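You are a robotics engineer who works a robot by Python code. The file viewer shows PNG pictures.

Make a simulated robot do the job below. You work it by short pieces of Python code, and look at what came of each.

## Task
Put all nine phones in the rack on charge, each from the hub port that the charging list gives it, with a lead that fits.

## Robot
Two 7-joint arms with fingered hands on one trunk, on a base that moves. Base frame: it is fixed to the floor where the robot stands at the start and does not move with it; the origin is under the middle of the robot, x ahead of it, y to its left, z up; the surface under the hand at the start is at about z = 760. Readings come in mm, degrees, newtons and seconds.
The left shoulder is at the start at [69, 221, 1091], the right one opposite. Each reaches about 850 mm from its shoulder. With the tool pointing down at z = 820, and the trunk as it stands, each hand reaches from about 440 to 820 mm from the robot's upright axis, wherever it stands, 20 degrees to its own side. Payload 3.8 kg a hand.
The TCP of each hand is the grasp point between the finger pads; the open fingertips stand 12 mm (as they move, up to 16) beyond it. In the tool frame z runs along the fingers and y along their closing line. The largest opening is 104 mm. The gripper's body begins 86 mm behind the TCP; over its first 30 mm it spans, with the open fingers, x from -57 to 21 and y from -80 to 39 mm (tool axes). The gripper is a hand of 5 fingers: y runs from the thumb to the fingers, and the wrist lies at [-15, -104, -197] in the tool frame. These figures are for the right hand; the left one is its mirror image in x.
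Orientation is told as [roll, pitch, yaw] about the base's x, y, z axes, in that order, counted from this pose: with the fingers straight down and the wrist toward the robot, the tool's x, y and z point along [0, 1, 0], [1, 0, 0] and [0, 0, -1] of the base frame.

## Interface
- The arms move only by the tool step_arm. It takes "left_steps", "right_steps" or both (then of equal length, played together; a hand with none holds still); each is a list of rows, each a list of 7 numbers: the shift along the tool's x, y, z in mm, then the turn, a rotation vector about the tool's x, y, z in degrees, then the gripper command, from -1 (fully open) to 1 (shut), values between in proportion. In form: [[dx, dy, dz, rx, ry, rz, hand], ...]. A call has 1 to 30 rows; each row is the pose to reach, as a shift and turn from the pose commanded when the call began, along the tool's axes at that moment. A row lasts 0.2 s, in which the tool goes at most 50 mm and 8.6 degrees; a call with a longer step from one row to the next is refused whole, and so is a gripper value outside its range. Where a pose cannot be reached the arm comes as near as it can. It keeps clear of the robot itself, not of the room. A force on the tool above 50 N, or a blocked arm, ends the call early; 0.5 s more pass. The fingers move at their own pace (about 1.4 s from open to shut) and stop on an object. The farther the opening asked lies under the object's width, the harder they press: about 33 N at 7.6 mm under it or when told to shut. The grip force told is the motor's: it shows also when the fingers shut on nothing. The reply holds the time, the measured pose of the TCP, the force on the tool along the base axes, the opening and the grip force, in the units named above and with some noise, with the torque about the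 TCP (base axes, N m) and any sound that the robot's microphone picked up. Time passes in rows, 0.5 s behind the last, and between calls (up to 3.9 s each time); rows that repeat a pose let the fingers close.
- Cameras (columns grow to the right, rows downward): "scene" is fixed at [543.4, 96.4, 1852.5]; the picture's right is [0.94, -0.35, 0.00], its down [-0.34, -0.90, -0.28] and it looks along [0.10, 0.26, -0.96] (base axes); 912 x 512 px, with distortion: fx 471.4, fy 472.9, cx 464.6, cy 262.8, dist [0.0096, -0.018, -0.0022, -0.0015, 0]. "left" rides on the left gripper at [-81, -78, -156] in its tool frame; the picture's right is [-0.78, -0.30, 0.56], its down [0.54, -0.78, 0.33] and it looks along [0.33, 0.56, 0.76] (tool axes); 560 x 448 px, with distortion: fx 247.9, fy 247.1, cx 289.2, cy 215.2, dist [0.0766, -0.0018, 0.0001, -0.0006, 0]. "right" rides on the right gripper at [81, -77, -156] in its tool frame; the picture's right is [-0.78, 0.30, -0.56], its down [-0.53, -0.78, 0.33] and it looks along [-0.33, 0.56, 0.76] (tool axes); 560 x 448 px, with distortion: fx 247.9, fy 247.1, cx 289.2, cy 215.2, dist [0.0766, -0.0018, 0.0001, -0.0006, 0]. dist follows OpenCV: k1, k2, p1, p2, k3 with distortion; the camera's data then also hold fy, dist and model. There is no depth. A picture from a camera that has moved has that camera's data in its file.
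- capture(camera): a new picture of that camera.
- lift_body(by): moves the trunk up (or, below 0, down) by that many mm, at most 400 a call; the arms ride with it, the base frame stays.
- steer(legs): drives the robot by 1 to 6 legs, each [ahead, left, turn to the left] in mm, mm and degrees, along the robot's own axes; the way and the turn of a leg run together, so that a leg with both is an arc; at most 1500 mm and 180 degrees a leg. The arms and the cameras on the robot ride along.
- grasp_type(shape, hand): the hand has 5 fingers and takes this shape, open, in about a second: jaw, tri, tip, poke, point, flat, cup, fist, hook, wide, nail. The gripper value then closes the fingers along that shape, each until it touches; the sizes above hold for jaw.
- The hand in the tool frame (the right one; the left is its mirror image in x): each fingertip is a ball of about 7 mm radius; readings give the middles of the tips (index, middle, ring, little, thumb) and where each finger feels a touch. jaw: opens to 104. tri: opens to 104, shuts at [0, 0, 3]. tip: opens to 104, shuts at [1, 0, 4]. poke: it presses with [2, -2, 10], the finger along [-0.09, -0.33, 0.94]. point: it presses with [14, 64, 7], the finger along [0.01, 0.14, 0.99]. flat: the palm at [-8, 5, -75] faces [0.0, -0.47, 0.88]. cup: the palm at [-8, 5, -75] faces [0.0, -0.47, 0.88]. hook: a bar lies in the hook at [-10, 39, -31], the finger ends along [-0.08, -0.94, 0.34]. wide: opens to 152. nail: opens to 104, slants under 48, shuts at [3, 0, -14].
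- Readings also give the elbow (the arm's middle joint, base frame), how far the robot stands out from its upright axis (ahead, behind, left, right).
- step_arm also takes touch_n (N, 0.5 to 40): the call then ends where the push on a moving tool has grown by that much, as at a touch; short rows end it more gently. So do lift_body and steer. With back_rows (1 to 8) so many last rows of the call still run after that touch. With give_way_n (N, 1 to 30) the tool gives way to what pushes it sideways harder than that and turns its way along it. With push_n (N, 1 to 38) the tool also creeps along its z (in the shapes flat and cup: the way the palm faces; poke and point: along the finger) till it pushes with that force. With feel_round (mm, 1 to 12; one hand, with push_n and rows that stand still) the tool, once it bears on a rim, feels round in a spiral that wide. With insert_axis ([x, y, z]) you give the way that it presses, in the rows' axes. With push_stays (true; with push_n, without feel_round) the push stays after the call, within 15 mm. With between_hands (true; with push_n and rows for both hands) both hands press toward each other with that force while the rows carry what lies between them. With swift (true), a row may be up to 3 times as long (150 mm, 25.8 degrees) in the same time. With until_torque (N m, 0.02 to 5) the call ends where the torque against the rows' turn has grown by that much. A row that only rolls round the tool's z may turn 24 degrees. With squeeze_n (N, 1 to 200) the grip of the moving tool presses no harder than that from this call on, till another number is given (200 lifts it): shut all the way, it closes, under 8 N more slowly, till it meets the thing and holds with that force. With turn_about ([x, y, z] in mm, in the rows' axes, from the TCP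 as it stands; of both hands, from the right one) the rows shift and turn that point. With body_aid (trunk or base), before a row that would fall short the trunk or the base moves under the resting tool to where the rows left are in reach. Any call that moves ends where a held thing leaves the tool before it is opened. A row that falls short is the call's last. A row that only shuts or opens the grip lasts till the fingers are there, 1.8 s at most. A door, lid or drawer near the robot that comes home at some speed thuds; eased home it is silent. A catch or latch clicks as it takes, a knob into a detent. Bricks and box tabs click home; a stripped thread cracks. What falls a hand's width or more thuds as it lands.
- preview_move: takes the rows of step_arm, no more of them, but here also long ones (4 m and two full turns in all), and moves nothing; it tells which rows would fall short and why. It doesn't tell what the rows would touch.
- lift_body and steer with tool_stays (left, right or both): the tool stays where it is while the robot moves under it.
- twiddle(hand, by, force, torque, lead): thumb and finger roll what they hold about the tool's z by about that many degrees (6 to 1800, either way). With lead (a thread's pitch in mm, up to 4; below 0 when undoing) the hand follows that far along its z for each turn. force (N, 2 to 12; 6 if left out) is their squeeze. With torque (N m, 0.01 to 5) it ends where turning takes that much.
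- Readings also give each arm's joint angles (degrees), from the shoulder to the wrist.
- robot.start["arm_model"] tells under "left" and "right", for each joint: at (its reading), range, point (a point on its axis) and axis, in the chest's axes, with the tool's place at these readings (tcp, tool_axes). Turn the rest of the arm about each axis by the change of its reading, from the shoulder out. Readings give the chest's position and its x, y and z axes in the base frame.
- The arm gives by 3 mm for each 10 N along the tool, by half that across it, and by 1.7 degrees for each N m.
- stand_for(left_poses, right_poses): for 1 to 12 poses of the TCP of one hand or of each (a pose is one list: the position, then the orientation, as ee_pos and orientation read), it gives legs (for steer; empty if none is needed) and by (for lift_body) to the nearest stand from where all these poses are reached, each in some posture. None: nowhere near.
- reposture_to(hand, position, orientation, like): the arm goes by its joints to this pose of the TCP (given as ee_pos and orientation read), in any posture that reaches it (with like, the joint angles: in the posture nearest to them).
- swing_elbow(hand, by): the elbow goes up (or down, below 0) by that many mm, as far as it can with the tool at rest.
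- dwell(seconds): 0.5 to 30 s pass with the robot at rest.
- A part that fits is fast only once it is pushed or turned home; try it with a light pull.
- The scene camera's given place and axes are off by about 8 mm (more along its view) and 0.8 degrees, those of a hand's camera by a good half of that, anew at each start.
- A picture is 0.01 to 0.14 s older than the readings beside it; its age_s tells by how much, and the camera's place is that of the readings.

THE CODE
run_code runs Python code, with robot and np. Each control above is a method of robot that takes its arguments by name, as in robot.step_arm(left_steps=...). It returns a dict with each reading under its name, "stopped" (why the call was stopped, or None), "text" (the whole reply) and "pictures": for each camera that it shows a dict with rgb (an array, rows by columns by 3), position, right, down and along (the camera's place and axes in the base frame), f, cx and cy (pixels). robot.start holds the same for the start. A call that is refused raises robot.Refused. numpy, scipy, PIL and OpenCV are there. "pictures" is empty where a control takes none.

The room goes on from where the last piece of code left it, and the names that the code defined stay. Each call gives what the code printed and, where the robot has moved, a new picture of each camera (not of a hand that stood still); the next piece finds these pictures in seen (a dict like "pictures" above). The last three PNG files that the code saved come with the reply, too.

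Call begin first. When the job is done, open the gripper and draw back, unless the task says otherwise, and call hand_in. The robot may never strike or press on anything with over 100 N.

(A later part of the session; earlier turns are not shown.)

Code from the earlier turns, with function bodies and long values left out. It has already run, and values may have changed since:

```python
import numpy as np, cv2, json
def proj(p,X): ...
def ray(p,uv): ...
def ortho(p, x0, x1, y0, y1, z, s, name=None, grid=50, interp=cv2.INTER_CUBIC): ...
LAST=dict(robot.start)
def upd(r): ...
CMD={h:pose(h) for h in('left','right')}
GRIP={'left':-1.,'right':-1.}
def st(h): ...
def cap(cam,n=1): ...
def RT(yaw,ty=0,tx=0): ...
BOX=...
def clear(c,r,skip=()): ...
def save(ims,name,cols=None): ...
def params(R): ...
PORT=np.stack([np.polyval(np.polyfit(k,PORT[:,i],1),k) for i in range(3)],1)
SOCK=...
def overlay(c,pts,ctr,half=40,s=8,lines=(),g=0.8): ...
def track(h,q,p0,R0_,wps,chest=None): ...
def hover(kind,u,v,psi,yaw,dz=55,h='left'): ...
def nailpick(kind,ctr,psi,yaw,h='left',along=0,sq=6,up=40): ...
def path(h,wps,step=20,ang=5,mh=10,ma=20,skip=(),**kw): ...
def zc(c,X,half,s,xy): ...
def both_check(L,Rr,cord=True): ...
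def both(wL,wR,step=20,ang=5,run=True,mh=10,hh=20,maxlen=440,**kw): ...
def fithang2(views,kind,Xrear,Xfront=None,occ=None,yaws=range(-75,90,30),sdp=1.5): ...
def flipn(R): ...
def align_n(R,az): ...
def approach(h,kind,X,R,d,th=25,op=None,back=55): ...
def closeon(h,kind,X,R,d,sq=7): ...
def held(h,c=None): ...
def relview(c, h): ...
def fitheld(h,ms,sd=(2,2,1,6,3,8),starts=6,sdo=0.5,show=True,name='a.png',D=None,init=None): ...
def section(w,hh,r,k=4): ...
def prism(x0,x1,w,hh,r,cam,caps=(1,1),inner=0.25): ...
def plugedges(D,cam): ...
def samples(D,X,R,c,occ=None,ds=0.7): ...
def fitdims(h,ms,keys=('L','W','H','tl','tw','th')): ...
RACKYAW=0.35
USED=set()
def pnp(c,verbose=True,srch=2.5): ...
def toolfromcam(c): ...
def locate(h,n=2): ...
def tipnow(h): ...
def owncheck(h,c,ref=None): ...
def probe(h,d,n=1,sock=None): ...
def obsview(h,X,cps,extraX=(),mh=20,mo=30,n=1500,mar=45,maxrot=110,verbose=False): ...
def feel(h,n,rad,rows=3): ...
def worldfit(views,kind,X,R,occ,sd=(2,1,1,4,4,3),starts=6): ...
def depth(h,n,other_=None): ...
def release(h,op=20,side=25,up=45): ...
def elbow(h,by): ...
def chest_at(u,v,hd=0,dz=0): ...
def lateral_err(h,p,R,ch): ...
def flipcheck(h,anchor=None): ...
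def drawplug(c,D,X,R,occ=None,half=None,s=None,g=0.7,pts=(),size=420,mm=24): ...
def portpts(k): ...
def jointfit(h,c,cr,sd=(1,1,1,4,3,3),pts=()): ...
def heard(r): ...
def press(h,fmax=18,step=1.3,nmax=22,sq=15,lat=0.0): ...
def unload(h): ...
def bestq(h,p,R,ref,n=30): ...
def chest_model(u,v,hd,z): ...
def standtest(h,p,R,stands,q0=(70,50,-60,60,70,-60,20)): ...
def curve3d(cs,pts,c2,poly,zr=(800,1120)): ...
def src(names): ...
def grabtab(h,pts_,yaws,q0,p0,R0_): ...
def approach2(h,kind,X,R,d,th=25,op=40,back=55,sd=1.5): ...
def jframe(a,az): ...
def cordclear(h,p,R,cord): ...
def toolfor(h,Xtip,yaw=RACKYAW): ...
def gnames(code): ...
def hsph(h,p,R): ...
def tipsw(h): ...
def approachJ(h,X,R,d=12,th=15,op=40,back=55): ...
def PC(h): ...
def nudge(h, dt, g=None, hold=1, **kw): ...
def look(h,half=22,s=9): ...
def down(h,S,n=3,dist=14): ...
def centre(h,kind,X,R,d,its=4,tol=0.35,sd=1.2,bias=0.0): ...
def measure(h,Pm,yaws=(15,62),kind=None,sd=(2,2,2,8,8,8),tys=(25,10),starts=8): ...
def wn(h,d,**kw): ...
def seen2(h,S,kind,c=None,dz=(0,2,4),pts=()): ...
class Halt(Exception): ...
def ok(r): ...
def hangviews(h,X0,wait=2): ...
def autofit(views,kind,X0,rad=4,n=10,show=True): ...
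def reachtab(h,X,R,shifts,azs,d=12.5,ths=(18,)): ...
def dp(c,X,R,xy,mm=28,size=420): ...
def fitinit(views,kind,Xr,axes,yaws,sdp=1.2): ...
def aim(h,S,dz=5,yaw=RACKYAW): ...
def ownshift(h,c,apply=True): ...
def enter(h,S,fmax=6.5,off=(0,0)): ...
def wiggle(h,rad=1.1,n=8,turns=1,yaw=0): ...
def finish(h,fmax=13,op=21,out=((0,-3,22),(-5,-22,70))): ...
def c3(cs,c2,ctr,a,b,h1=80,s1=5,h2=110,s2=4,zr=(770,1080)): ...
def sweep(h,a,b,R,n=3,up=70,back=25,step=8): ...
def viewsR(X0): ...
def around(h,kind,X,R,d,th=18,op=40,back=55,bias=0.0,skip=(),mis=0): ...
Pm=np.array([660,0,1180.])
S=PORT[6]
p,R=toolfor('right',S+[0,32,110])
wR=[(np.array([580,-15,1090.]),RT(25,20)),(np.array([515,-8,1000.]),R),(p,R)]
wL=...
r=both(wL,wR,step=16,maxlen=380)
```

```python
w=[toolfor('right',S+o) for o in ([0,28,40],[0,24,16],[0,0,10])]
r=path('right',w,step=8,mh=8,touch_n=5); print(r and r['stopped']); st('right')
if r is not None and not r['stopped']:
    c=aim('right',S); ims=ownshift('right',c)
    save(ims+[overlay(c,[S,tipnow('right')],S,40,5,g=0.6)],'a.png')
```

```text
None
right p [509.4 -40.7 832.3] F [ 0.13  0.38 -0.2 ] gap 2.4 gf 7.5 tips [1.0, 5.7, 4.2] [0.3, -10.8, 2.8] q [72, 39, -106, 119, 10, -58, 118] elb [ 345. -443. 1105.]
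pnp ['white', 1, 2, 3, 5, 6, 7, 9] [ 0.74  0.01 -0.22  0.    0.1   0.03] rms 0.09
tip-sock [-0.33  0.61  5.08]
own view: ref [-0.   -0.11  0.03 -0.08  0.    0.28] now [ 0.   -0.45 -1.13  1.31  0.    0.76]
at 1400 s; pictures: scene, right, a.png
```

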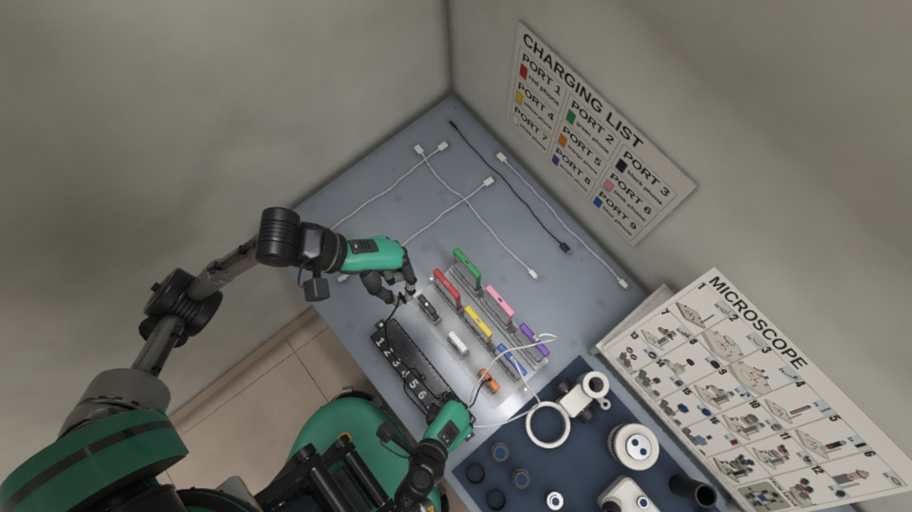

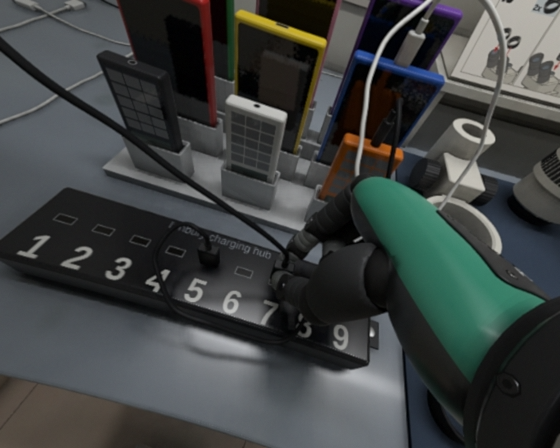

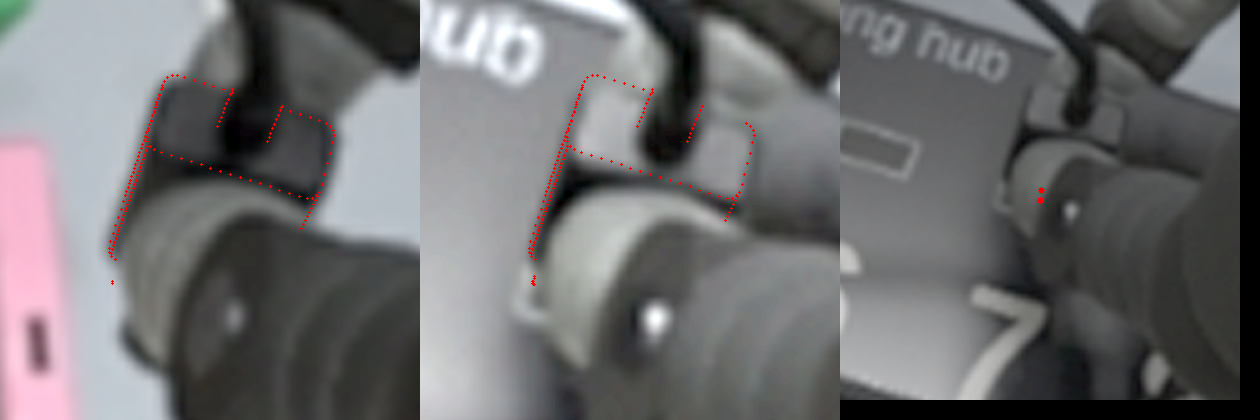

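```python
e,c=enter('right',S); save([overlay(c,[S,tipnow('right')],S,40,5,g=0.6)],'a.png')
```

```text
pnp ['white', 1, 2, 3, 5, 6, 7, 9] [ 0.64 -0.59  0.12  0.    0.14  0.06] rms 0.1
at [-0.07  0.69  2.39]
pnp ['white', 2, 3, 5, 6, 7, 9] [ 0.63 -0.38  0.34 -0.01  0.15  0.01] rms 0.08
[(825.0, 1.8), (825.0, 3.9), (822.6, 4.3), (823.4, 5.9), (823.4, 5.9), (822.4, 7.7)] F [0.03 0.09 7.7 ] tip-sock [-0.4   0.34 -2.25]
at 1405 s; pictures: scene, right, a.png
```

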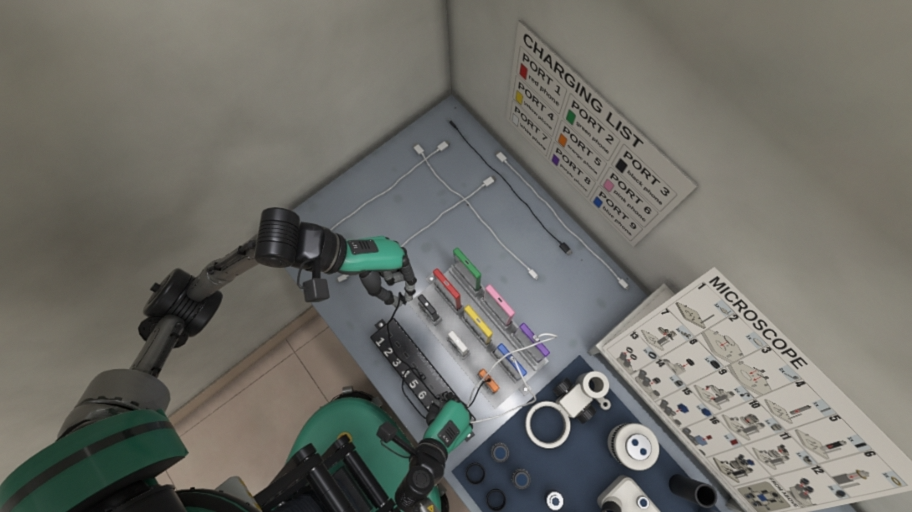

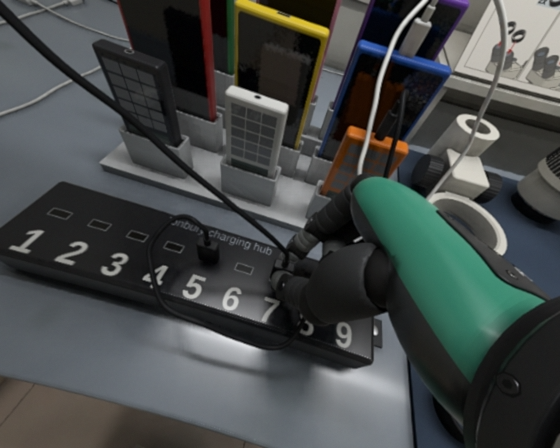

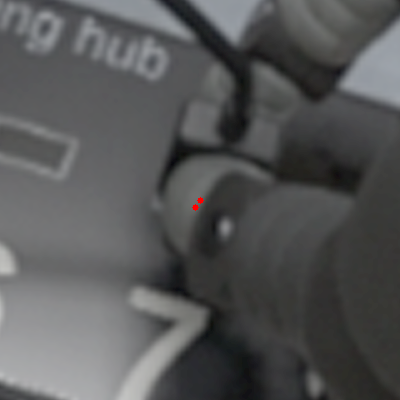

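```python
sn=press('right',fmax=14,sq=15,step=1.5); c=locate('right'); print(tipnow('right')-S); save([overlay(c,[S,tipnow('right')],S,40,5,g=0.6)],'a.png')
```

```text
[(821.8, 9.4), (819.2, 10.7), (820.4, 11.3), (819.8, 13.6), (818.9, 13.7), (816.1, 12.7, 'heard: snap')] F [ 0.71 -1.   12.7 ] tips [0.8, 6.2, 5.4] [0.3, -10.8, 2.8] None
pnp ['white', 2, 3, 5, 6, 7, 9] [ 0.4  -0.83  0.32  0.    0.19  0.05] rms 0.08
[ 0.05  0.3  -8.18]
at 1409 s; pictures: scene, right, a.png
```

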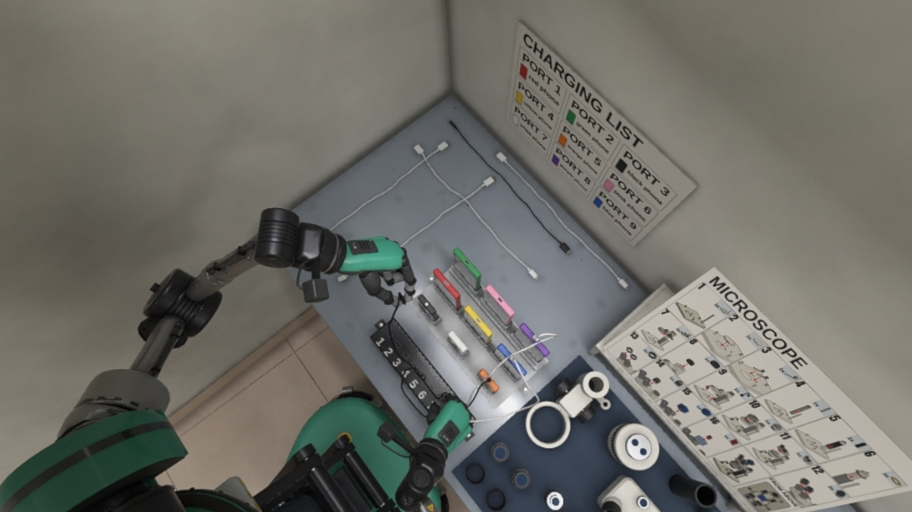

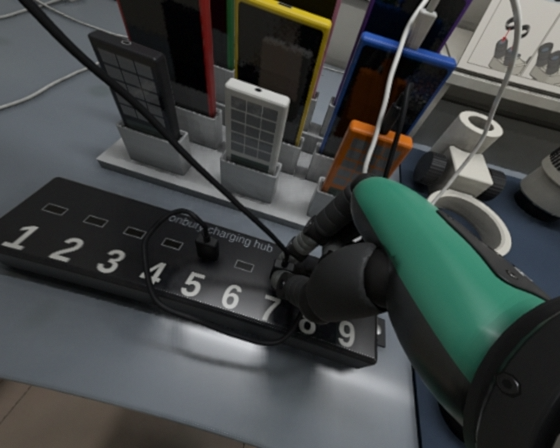

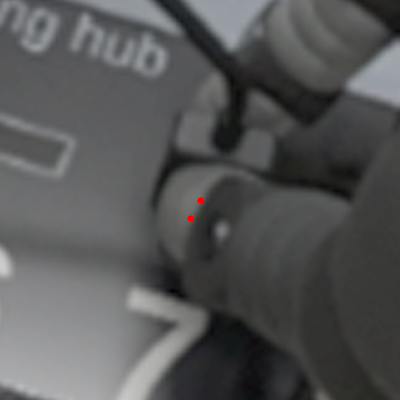

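```python
r=finish('right',fmax=12,out=((0,-2,22),(-3,-12,60),(-5,-25,120))); BOX['p7']=([502,-45,760],[512,-29,828]); st('right'); st('left')
```

```text
last push [ 0.71 -1.   12.7 ]
F [1.49 1.49 1.  ]
retreat None [0.13 0.06 0.4 ]
right p [502.39 -67.4  937.1 ] F [0.13 0.06 0.4 ] gap 22.0 gf 0.1 tips [-0.2, 17.1, 4.1] [0.0, -18.8, 3.1] q [84, 49, -100, 133, 26, -63, 111] elb [ 331. -479. 1163.]
left p [ 569.43  111.26 1100.1 ] F [-0.05  0.76 -0.5 ] gap 5.7 gf 7.3 tips [-0.9, 9.1, 4.1] [-0.2, -9.8, 2.7] q [40, 44, -10, 117, 70, -88, 38] elb [ 273.  366. 1047.]
at 1417 s; pictures: scene, right
```

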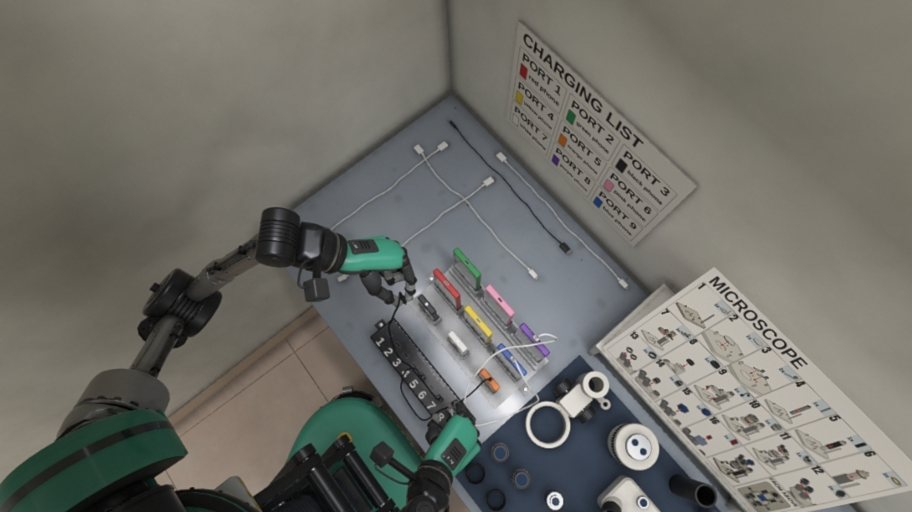

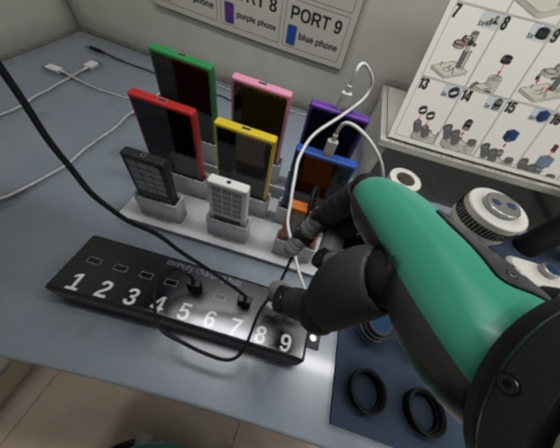

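```python
Pm=np.array([640,50,1110.])
ok(path('right',[(np.array([520,-110,1030.]),RT(10,15,-15)),(np.array([620,-110,1100.]),RT(20,0,-45)),(Pm+[61,-110,-25],RT(20,0,-60))],step=20,ang=6))
measure('left',Pm); st('left')
```

```text
fits [(-964, [8.0, -1.2, 26.7]), (-961, [8.0, -1.3, 26.6]), (-943, [7.5, -1.8, 26.5])] delta [-0.91 -0.5   0.47 -0.    2.15 -0.13] offs [-0.25  0.25  0.1  -0.05  0.24 -0.02]
tip [ 7.95 -1.24 26.68] axis [ 0.39 -0.04  0.92] n [0.02 1.   0.04] pinch [-11.57   1.19  -0.12]
left p [ 639.64   50.43 1111.6 ] F [ 0.73  0.27 -1.6 ] gap 5.7 gf 6.9 tips [-0.9, 9.1, 4.1] [-0.2, -9.8, 2.7] q [70, 25, -31, 79, 78, -98, -20] elb [ 382.  275. 1123.]
at 1425 s; pictures: scene, right, left, a.png
```

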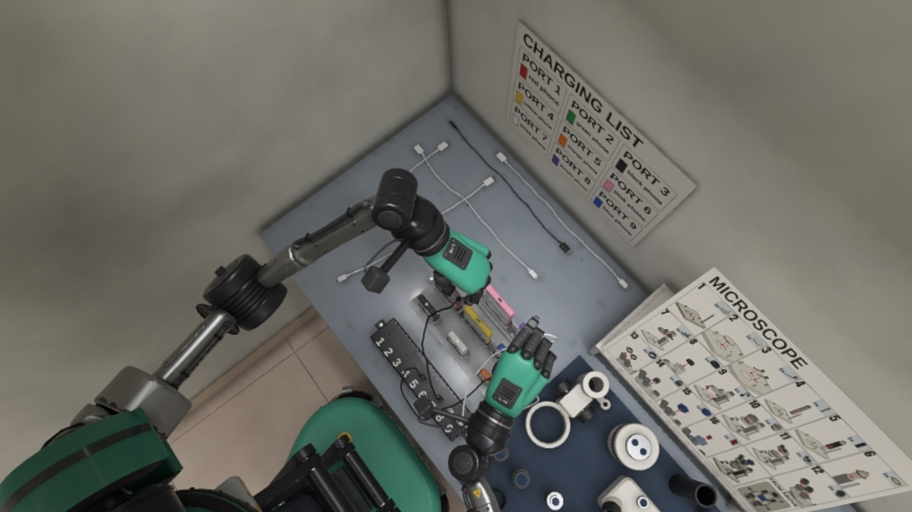

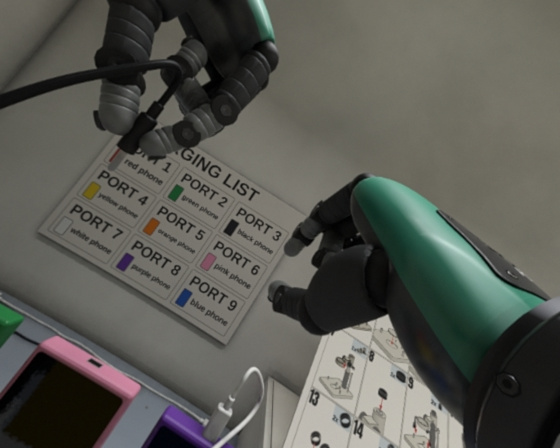

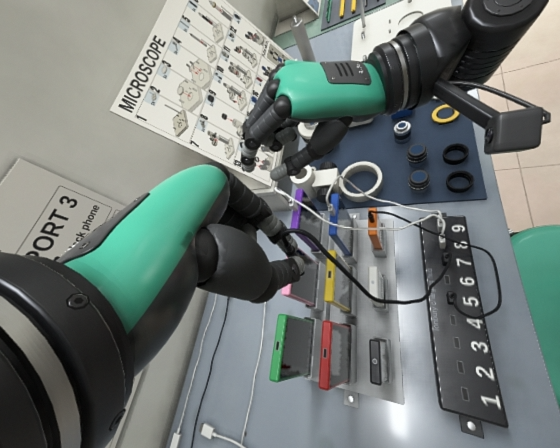

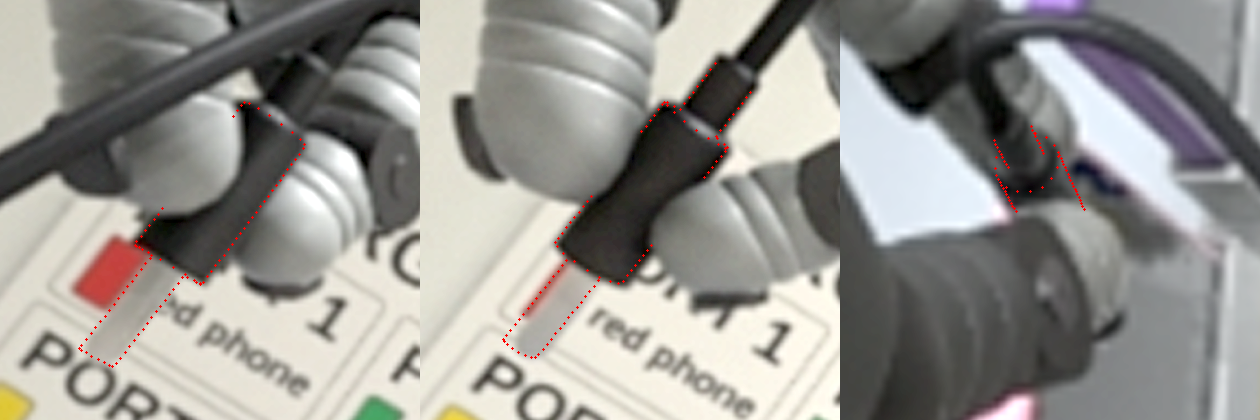

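```python
ok(path('right',[(np.array([620,-300,1120.]),RT(45,10,-10))],step=22,ang=6))
S=SOCK['white']
for yaw in (0,10,18,26,34):
    o=[]
    for dz in (10,-13):
        p,R=toolfor('left',S+[0,0,dz],yaw); o.append(clear(*hsph('left',p,R),skip=('row1',))); 
    q,m,ba,em,_=track('left',LAST['left_joint angles'],*CMD['left'],[(p+[0,0,80],R),(p,R)])
    print(yaw,p.round(1),params(R).round(1),o,clear(*hsph('left',p,R)),m,ba,em,np.round(q))
```

```text
0 [606.9  26.6 900.7] [ -1.  -22.8  -2.5] [(17.3, 'row2', 1), (8.6, 'row2', 2)] (6.8, 'row1', 5) 21.479245711858496 (167.3, 'row1', 11) 0.022821724371850947 [ 28.  34. -33. 112.  31. -66.  50.]
10 [606.4  26.6 900.7] [  9.  -22.8  -2.5] [(18.6, 'row2', 1), (11.5, 'row2', 2)] (6.8, 'row1', 5) 21.36560981408917 (172.3, 'lwall', 12) 0.024779993256186576 [ 28.  33. -36. 115.  21. -71.  63.]
18 [606.   26.5 900.7] [ 17.  -22.8  -2.5] [(20.2, 'row2', 1), (14.5, 'row2', 2)] (6.6, 'row1', 5) 21.193118859654973 (172.6, 'lwall', 12) 0.02415711299558658 [ 28.  32. -39. 116.  14. -75.  73.]
26 [605.6  26.4 900.7] [ 25.  -22.8  -2.5] [(22.2, 'row2', 1), (18.0, 'row2', 2)] (6.1, 'row1', 5) 21.533447121517042 (172.7, 'lwall', 12) 0.03398522183010789 [ 30.  31. -42. 116.   8. -81.  82.]
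34 [605.2  26.2 900.7] [ 33.  -22.8  -2.5] [(24.6, 'row2', 1), (22.0, 'row2', 2)] (5.4, 'row1', 5) 16.40171761624663 (173.3, 'lwall', 12) 0.03220419727605313 [ 31.  28. -44. 115.   2. -87.  89.]
at 1429 s; pictures: scene, right
```

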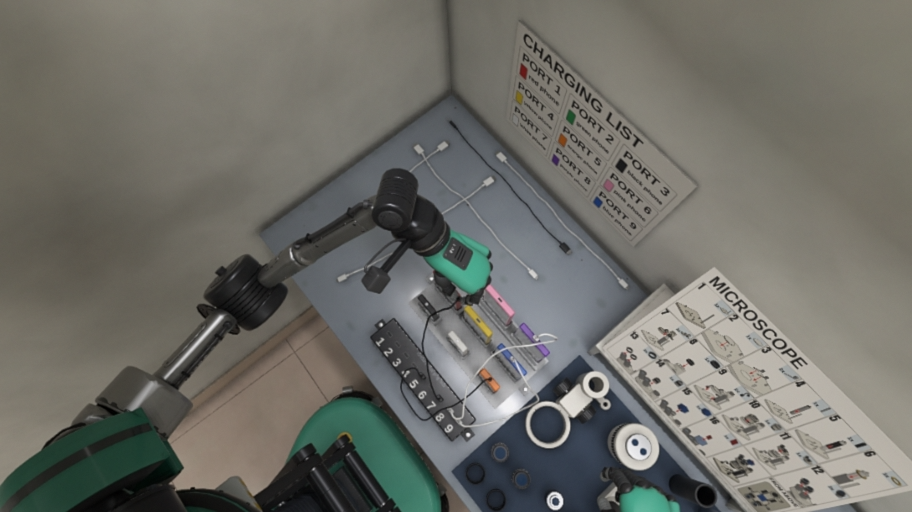

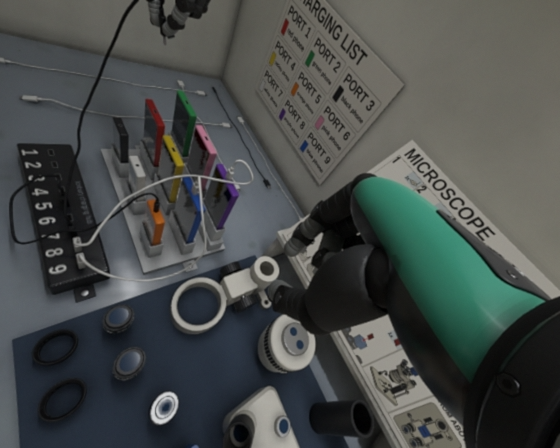

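```python
w=[(np.array([625,40,1040.]),RT(-20,-20)),toolfor('left',S+[0,0,70],18),toolfor('left',S+[0,0,14],18)]
r=path('left',w,step=10,mh=8,skip=('row1',),touch_n=5); print(r and r['stopped']); st('left')
if r is not None and not r['stopped']:
    c=aim('left',S,dz=5,yaw=18); ims=ownshift('left',c)
    save(ims+[overlay(c,[S,tipnow('left')],S,40,5,g=0.6)],'a.png')
```

```text
None
left p [606.14  25.99 926.6 ] F [ 0.63 -0.01 -0.1 ] gap 5.7 gf 7.4 tips [-0.9, 9.1, 4.1] [-0.2, -9.8, 2.7] q [31, 32, -37, 118, 16, -79, 72] elb [261. 304. 982.]
pnp ['yellow', 'green', 'pink'] [-0.69  0.8  -0.12  0.03  0.03 -0.  ] rms 0.08
tip-sock [-1.12 -1.48  5.34]
own view: ref [-0.    0.53 -0.18  0.    0.    0.  ] now [-0.    0.6   0.83  0.    0.    0.  ]
at 1438 s; pictures: scene, left, a.png
```

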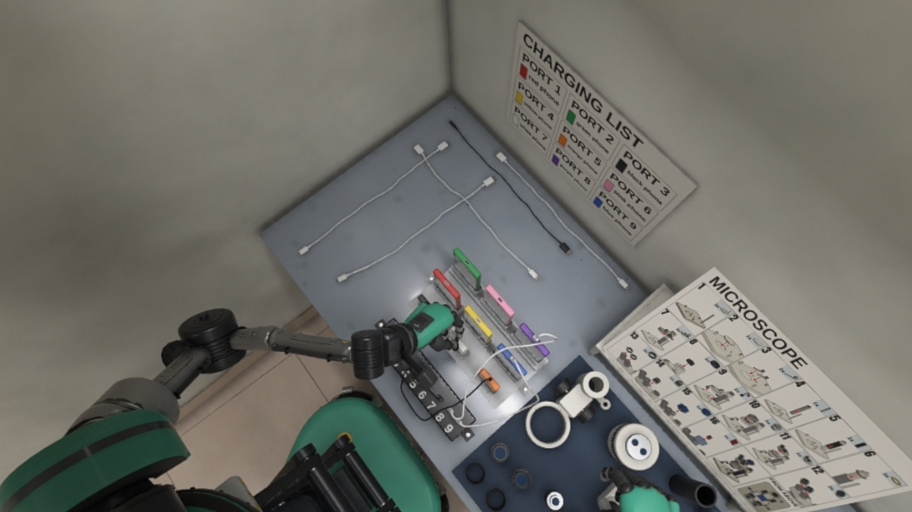

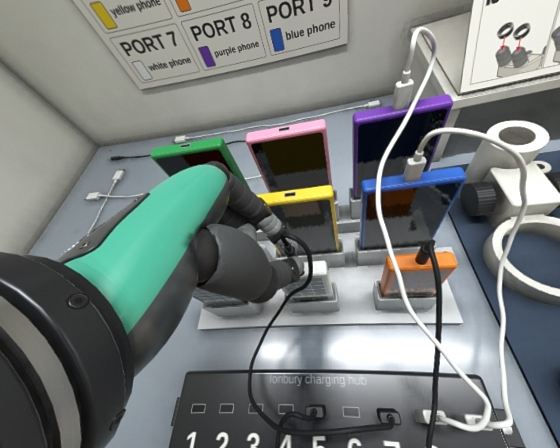

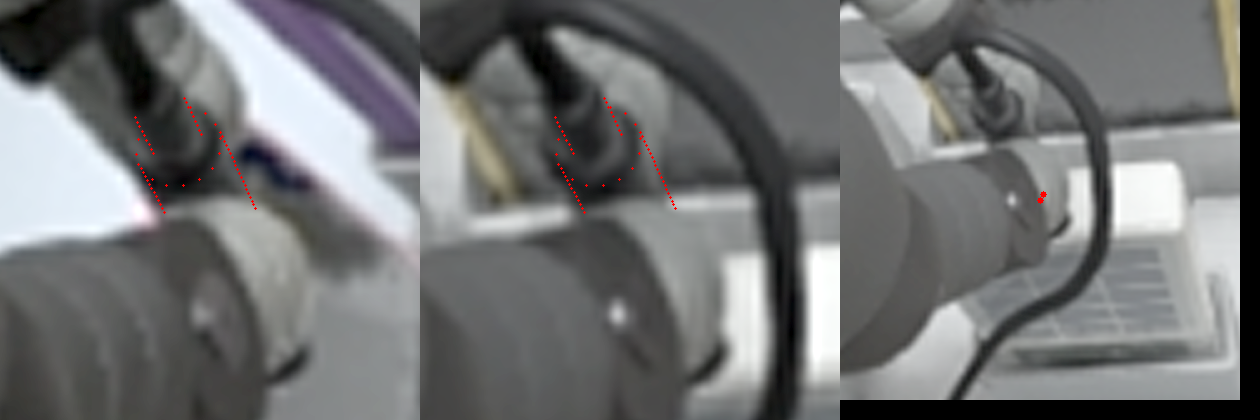

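```python
e,c=enter('left',S,fmax=5); save([overlay(c,[S,tipnow('left')],S,40,5,g=0.6)],'a.png')
```

```text
pnp ['yellow', 'green', 'pink'] [-0.08  0.26 -0.27  0.02 -0.   -0.01] rms 0.07
at [0.13 0.8  2.08]
pnp ['yellow', 'green', 'pink'] [ 0.26  1.14  0.04 -0.    0.01 -0.  ] rms 0.09
[(915.6, -0.6), (914.6, 0.8), (912.5, 0.6), (912.1, 2.7), (913.9, 4.0), (911.5, 4.7), (909.1, 3.2), (908.3, 3.7), (908.1, 5.4)] F [-0.74 -0.58  5.4 ] tip-sock [-0.08  1.33 -6.01]
at 1445 s; pictures: scene, left, a.png
```

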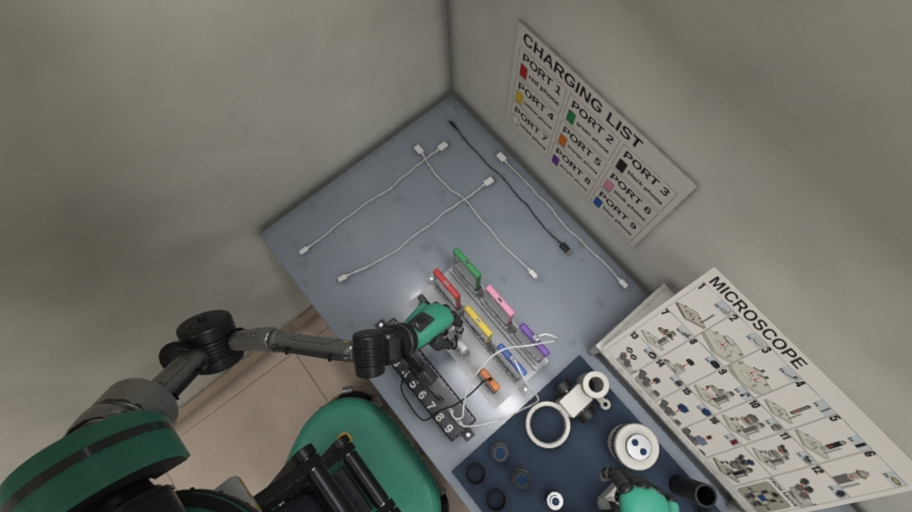

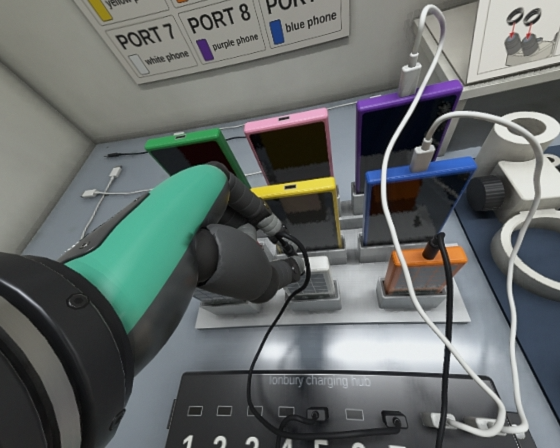

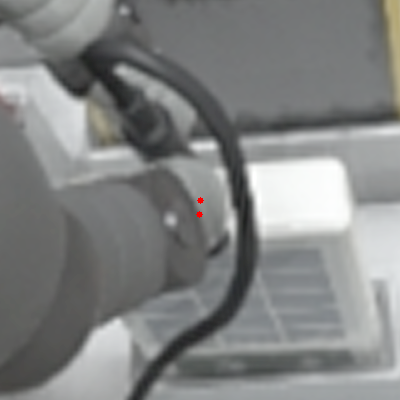

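```python
wn('left',[0,-0.9,0],hold=1)
sn=press('left',fmax=13,sq=12,step=1.5); c=locate('left'); print(tipnow('left')-S); st('left'); save([overlay(c,[S,tipnow('left')],S,40,5,g=0.6)],'a.png')
```

```text
[(905.7, 2.3), (905.2, 4.5), (903.7, 5.9), (904.0, 7.1), (903.5, 7.5), (902.2, 9.7), (900.5, 10.1), (898.8, 7.1, 'heard: snap'), (897.8, 9.1)] F [-0.67 -0.08  9.1 ] tips [-3.9, 8.0, 4.2] [-2.0, -8.1, 3.1] None
pnp ['yellow', 'green', 'pink'] [ 0.15  0.5  -0.19  0.01 -0.01  0.01] rms 0.09
[  0.17   0.51 -16.15]
left p [606.25  26.59 897.8 ] F [-0.67 -0.08  9.1 ] gap 4.7 gf 12.3 tips [-3.9, 8.0, 4.2] [-2.0, -8.1, 3.1] q [28, 32, -38, 115, 13, -75, 73] elb [250. 303. 976.]
at 1451 s; pictures: scene, left, a.png
```

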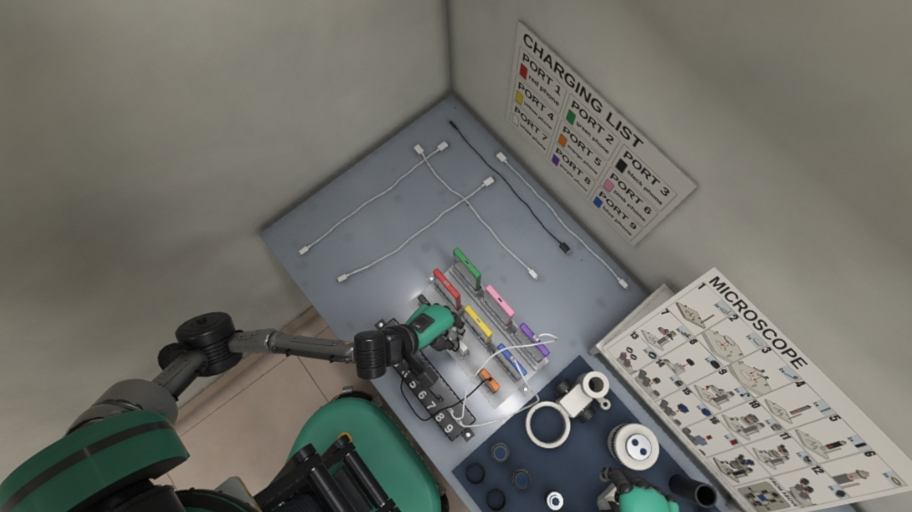

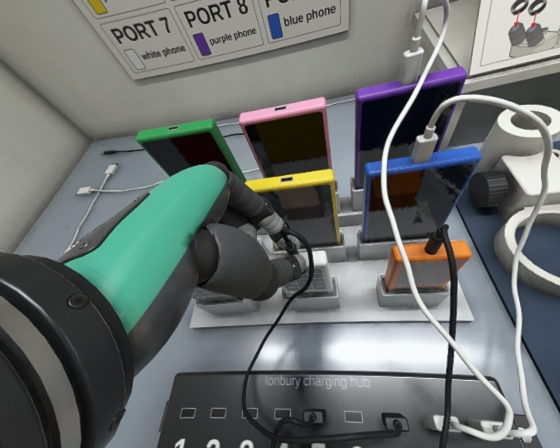

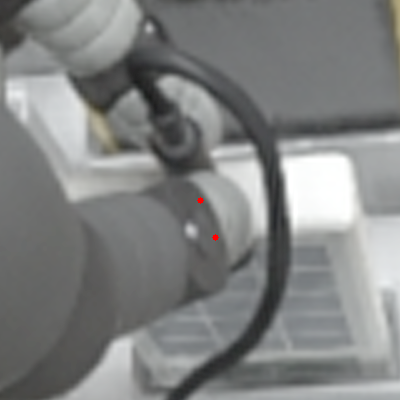

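```python
r=finish('left',fmax=8,out=((0,-8,8),(-5,-45,40),(-20,-90,100))); BOX['pwhite']=([602,19,880],[612,29,916]); USED.add('white'); st('left')
c=cap('left',3); save([overlay(c,[],S+[0,0,10],50,5,g=0.7),overlay(c,[],PORT[6]+[0,30,15],80,3,g=0.6)],'a.png')
```

```text
last push [-0.67 -0.08  9.1 ]
F [0.39 0.5  1.1 ]
retreat None [-0.08  0.67  0.1 ]
left p [585.44 117.1  999.  ] F [-0.08  0.67  0.1 ] gap 18.9 gf 0.0 tips [0.1, 16.4, 4.0] [0.4, -17.6, 2.9] q [28, 46, -22, 127, 34, -82, 68] elb [ 238.  368. 1025.]
at 1460 s; pictures: scene, left, a.png
```

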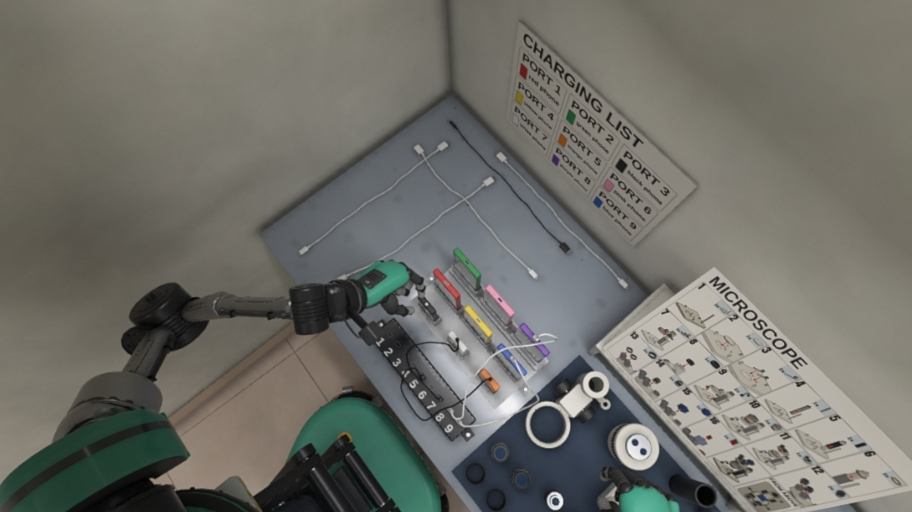

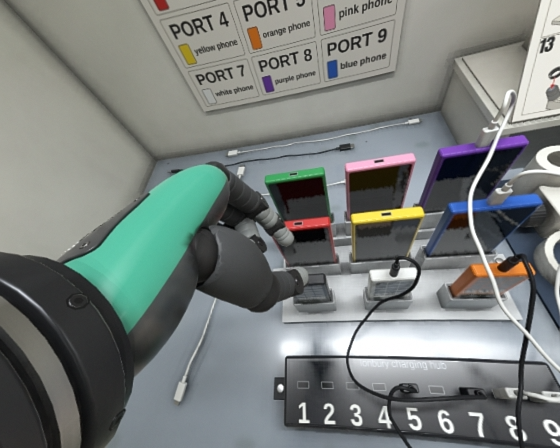

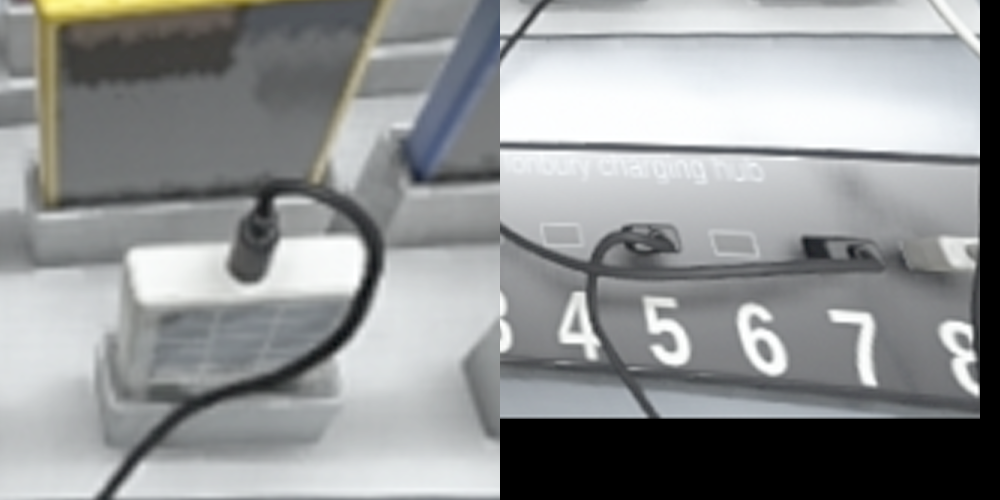

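```python
cl=cap('left',2); cr=cap('right',2); cs=cap('scene',3)
Xc=np.array([530,20,850.])
save([overlay(c_,[],Xc,h_,s_,g=0.6) for c_,h_,s_ in((cl,110,2.5),(cr,78.5,3.5),(cs,55,5))],'a.png')
print([proj(c_,Xc) for c_ in (cl,cr,cs)])
```

```text
[array([410.27, 357.68]), array([ 80.74, 182.98]), array([430.2 , 367.79])]
at 1460 s; pictures: a.png
```

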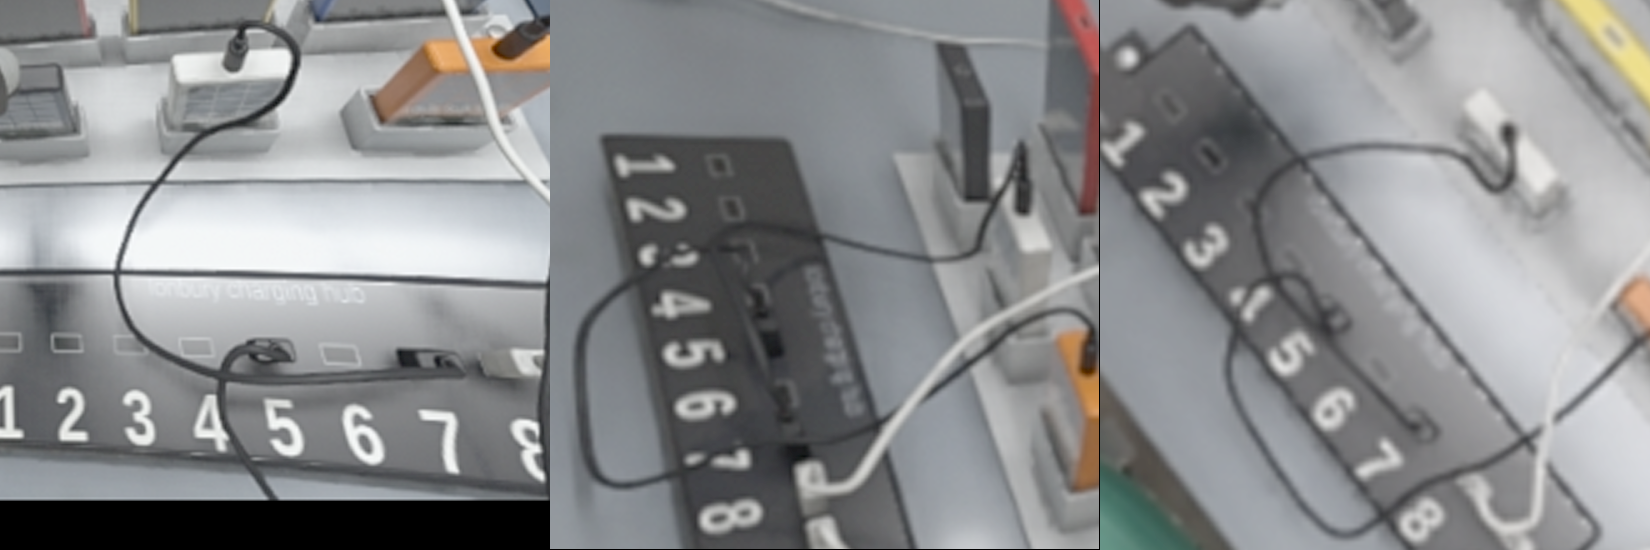

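```python
def dens(poly,n=12):
    poly=np.array(poly,float); return np.concatenate([np.linspace(a,b,n,endpoint=False) for a,b in zip(poly[:-1],poly[1:])]+[poly[-1:]])
def cord3(ca,pa,others):
    out=[]
    for uv in pa:
        d=ray(ca,uv)[0]; ts=np.arange(80,500,1.5); Xs=ca['position']+ts[:,None]*d; cost=np.zeros(len(ts))
        for cb,pb in others:
            u=proj(cb,Xs); cost+=np.linalg.norm(u[:,None]-dens(pb)[None],axis=2).min(1)**2
        cost[(Xs[:,2]<760)|(Xs[:,2]>1000)]=1e9
        i=np.nanargmin(cost); out.append(np.r_[Xs[i],np.sqrt(cost[i])])
    return np.array(out)
pa=[zc(cl,Xc,110,2.5,x) for x in [(465,372),(420,374),(340,378),(270,381),(220,376),(170,358),(135,332),(119,290),(125,240),(150,190),(200,137),(260,113),(290,80),(290,40),(260,25),(238,35)]]
ps_=[zc(cs,Xc,55,5,(x-1100,y)) for x,y in [(1422,418),(1390,385),(1340,335),(1300,297),(1275,270),(1258,235),(1260,195),(1290,165),(1340,150),(1400,147),(1460,153),(1480,178),(1500,190),(1515,165),(1508,128)]]
pr=[zc(cr,Xc,78.5,3.5,(x-550,y)) for x,y in [(788,415),(765,370),(735,305),(712,255),(730,233),(770,228),(830,238),(900,255),(955,260),(977,248),(990,205),(1010,165),(1021,143)]]
print(cord3(cl,pa,[(cs,ps_),(cr,pr)]).round(1))
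```

```text
[[502.9 -12.5 915.2   2.8]
 [501.6  -4.5 903.2   2.8]
 [498.7  12.7 878.6   2.7]
 [496.   31.6 854.    2.4]
 [496.   47.1 829.6   1.4]
 [500.9  65.7 823.9   0.4]
 [509.6  79.2 814.8   0.5]
 [525.8  84.4 808.    0.4]
 [547.3  78.7 803.8   0.4]
 [569.5  63.  808.9   0.3]
 [587.5  36.9 839.4   1. ]
 [587.8  14.9 876.1   1. ]
 [590.9   7.9 909.1   0.4]
 [598.1  10.1 932.5   0.6]
 [604.   19.2 934.2   0.4]
 [605.   25.4 923.3   1.5]]
at 1460 s; pictures: none, as the robot has not moved
```

```python
ok(path('left',[(np.array([540,240,980.]),RT(-30,-10)),(np.array([505,320,900.]),RT(-75,0))],step=22,ang=6))
upd(robot.grasp_type(shape='nail',hand='left')); GRIP['left']=-1; st('left')
res=hover('C',501,326,162,-106); print(res)
```

```text
left p [507.28 320.35 898.8 ] F [0.01 0.32 0.  ] gap 90.2 gf 0.1 tips [-0.5, 58.4, 2.3] [-0.1, -57.6, 0.7] q [8, 65, -2, 95, 100, -81, -71] elb [ 162.  428. 1085.]
plug centre [499.85 326.81 762.85] psi 160.0 score 1.01
left p [503.82 324.35 801.  ] F [ 0.42 -0.89  0.1 ] gap 22.1 gf 0.0 tips [-3.0, 18.5, -14.2] [-1.9, -19.1, -14.0] q [27, 52, -21, 73, 90, -96, -106] elb [ 224.  391. 1046.]
(array([499.85, 326.81, 762.85]), np.float64(160.03338518898042))
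at 1468 s; pictures: scene, left, a.png
```

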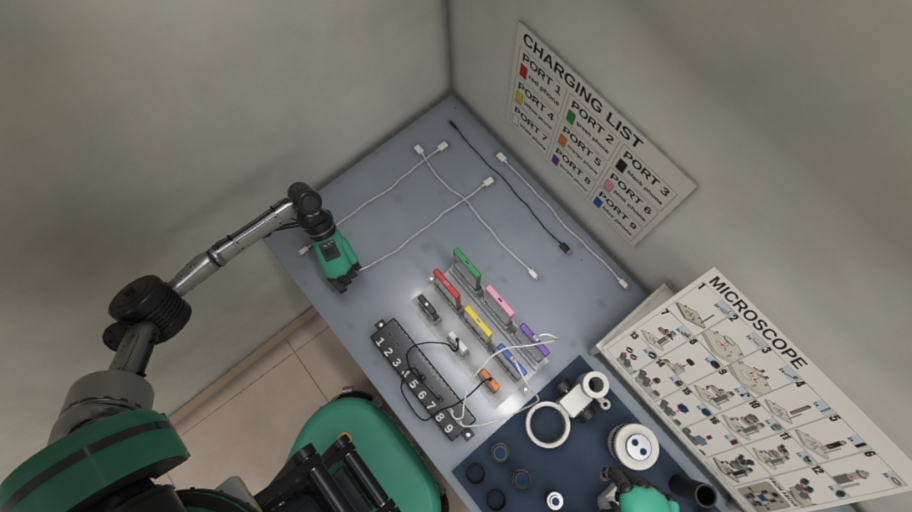

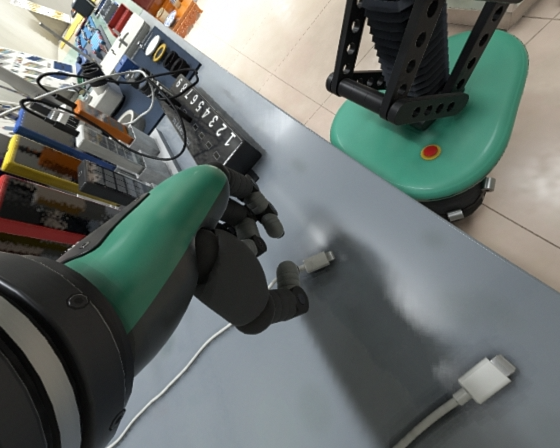

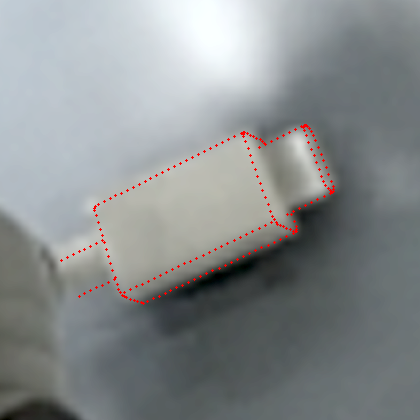

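```python
c=cap('left',2)
a=ortho(c,440,520,410,480,765,6,'b.png',grid=10)
ctr,psi=res; r=nailpick('C',ctr,psi,psi-270)
```

```text
touch z 752.9999999999999 gap 8.1
left p [500.7 326.  793.5] F [-0.19  0.07  0.2 ] gap 7.0 gf 5.7 tips [-4.6, 8.8, -14.2] [-3.1, -13.6, -15.2] q [28, 51, -22, 71, 89, -98, -111] elb [ 225.  383. 1040.]
at 1475 s; pictures: scene, left, b.png, a.png
```

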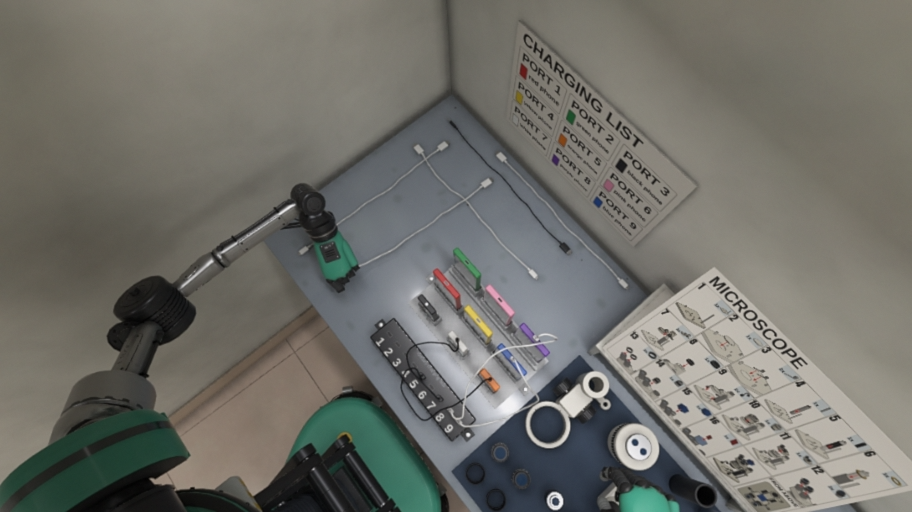

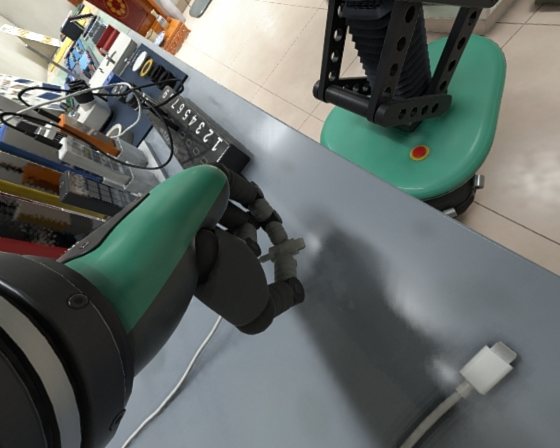

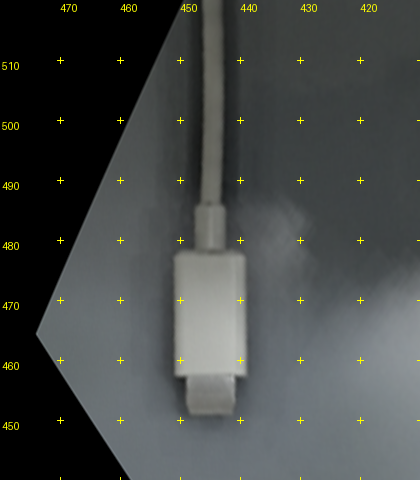

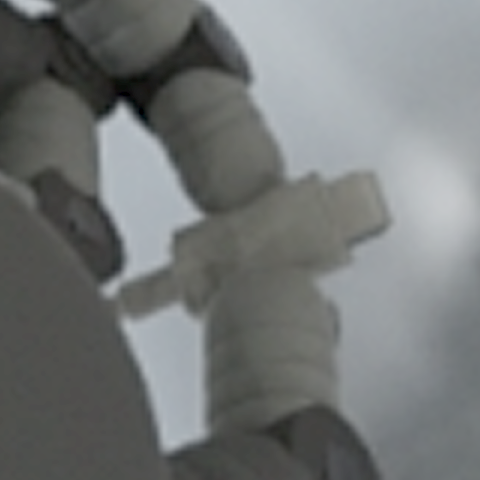

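```python
w=[(np.array([525,320,880.]),RT(-100,0)),(np.array([600,310,1020.]),RT(-88,8)),(np.array([680,300,1140.]),RT(-75,12)),(np.array([690,295,1220.]),RT(-70,5))]
r=path('left',w,step=14,ang=4); st('left')
```

```text
left p [ 687.3   295.09 1220.3 ] F [-0.13 -0.38  0.3 ] gap 5.6 gf 5.3 tips [-3.8, 8.3, -13.5] [-3.0, -13.0, -15.4] q [99, 33, -28, 35, 72, -110, -67] elb [ 377.  308. 1251.]
at 1483 s; pictures: scene, left
```

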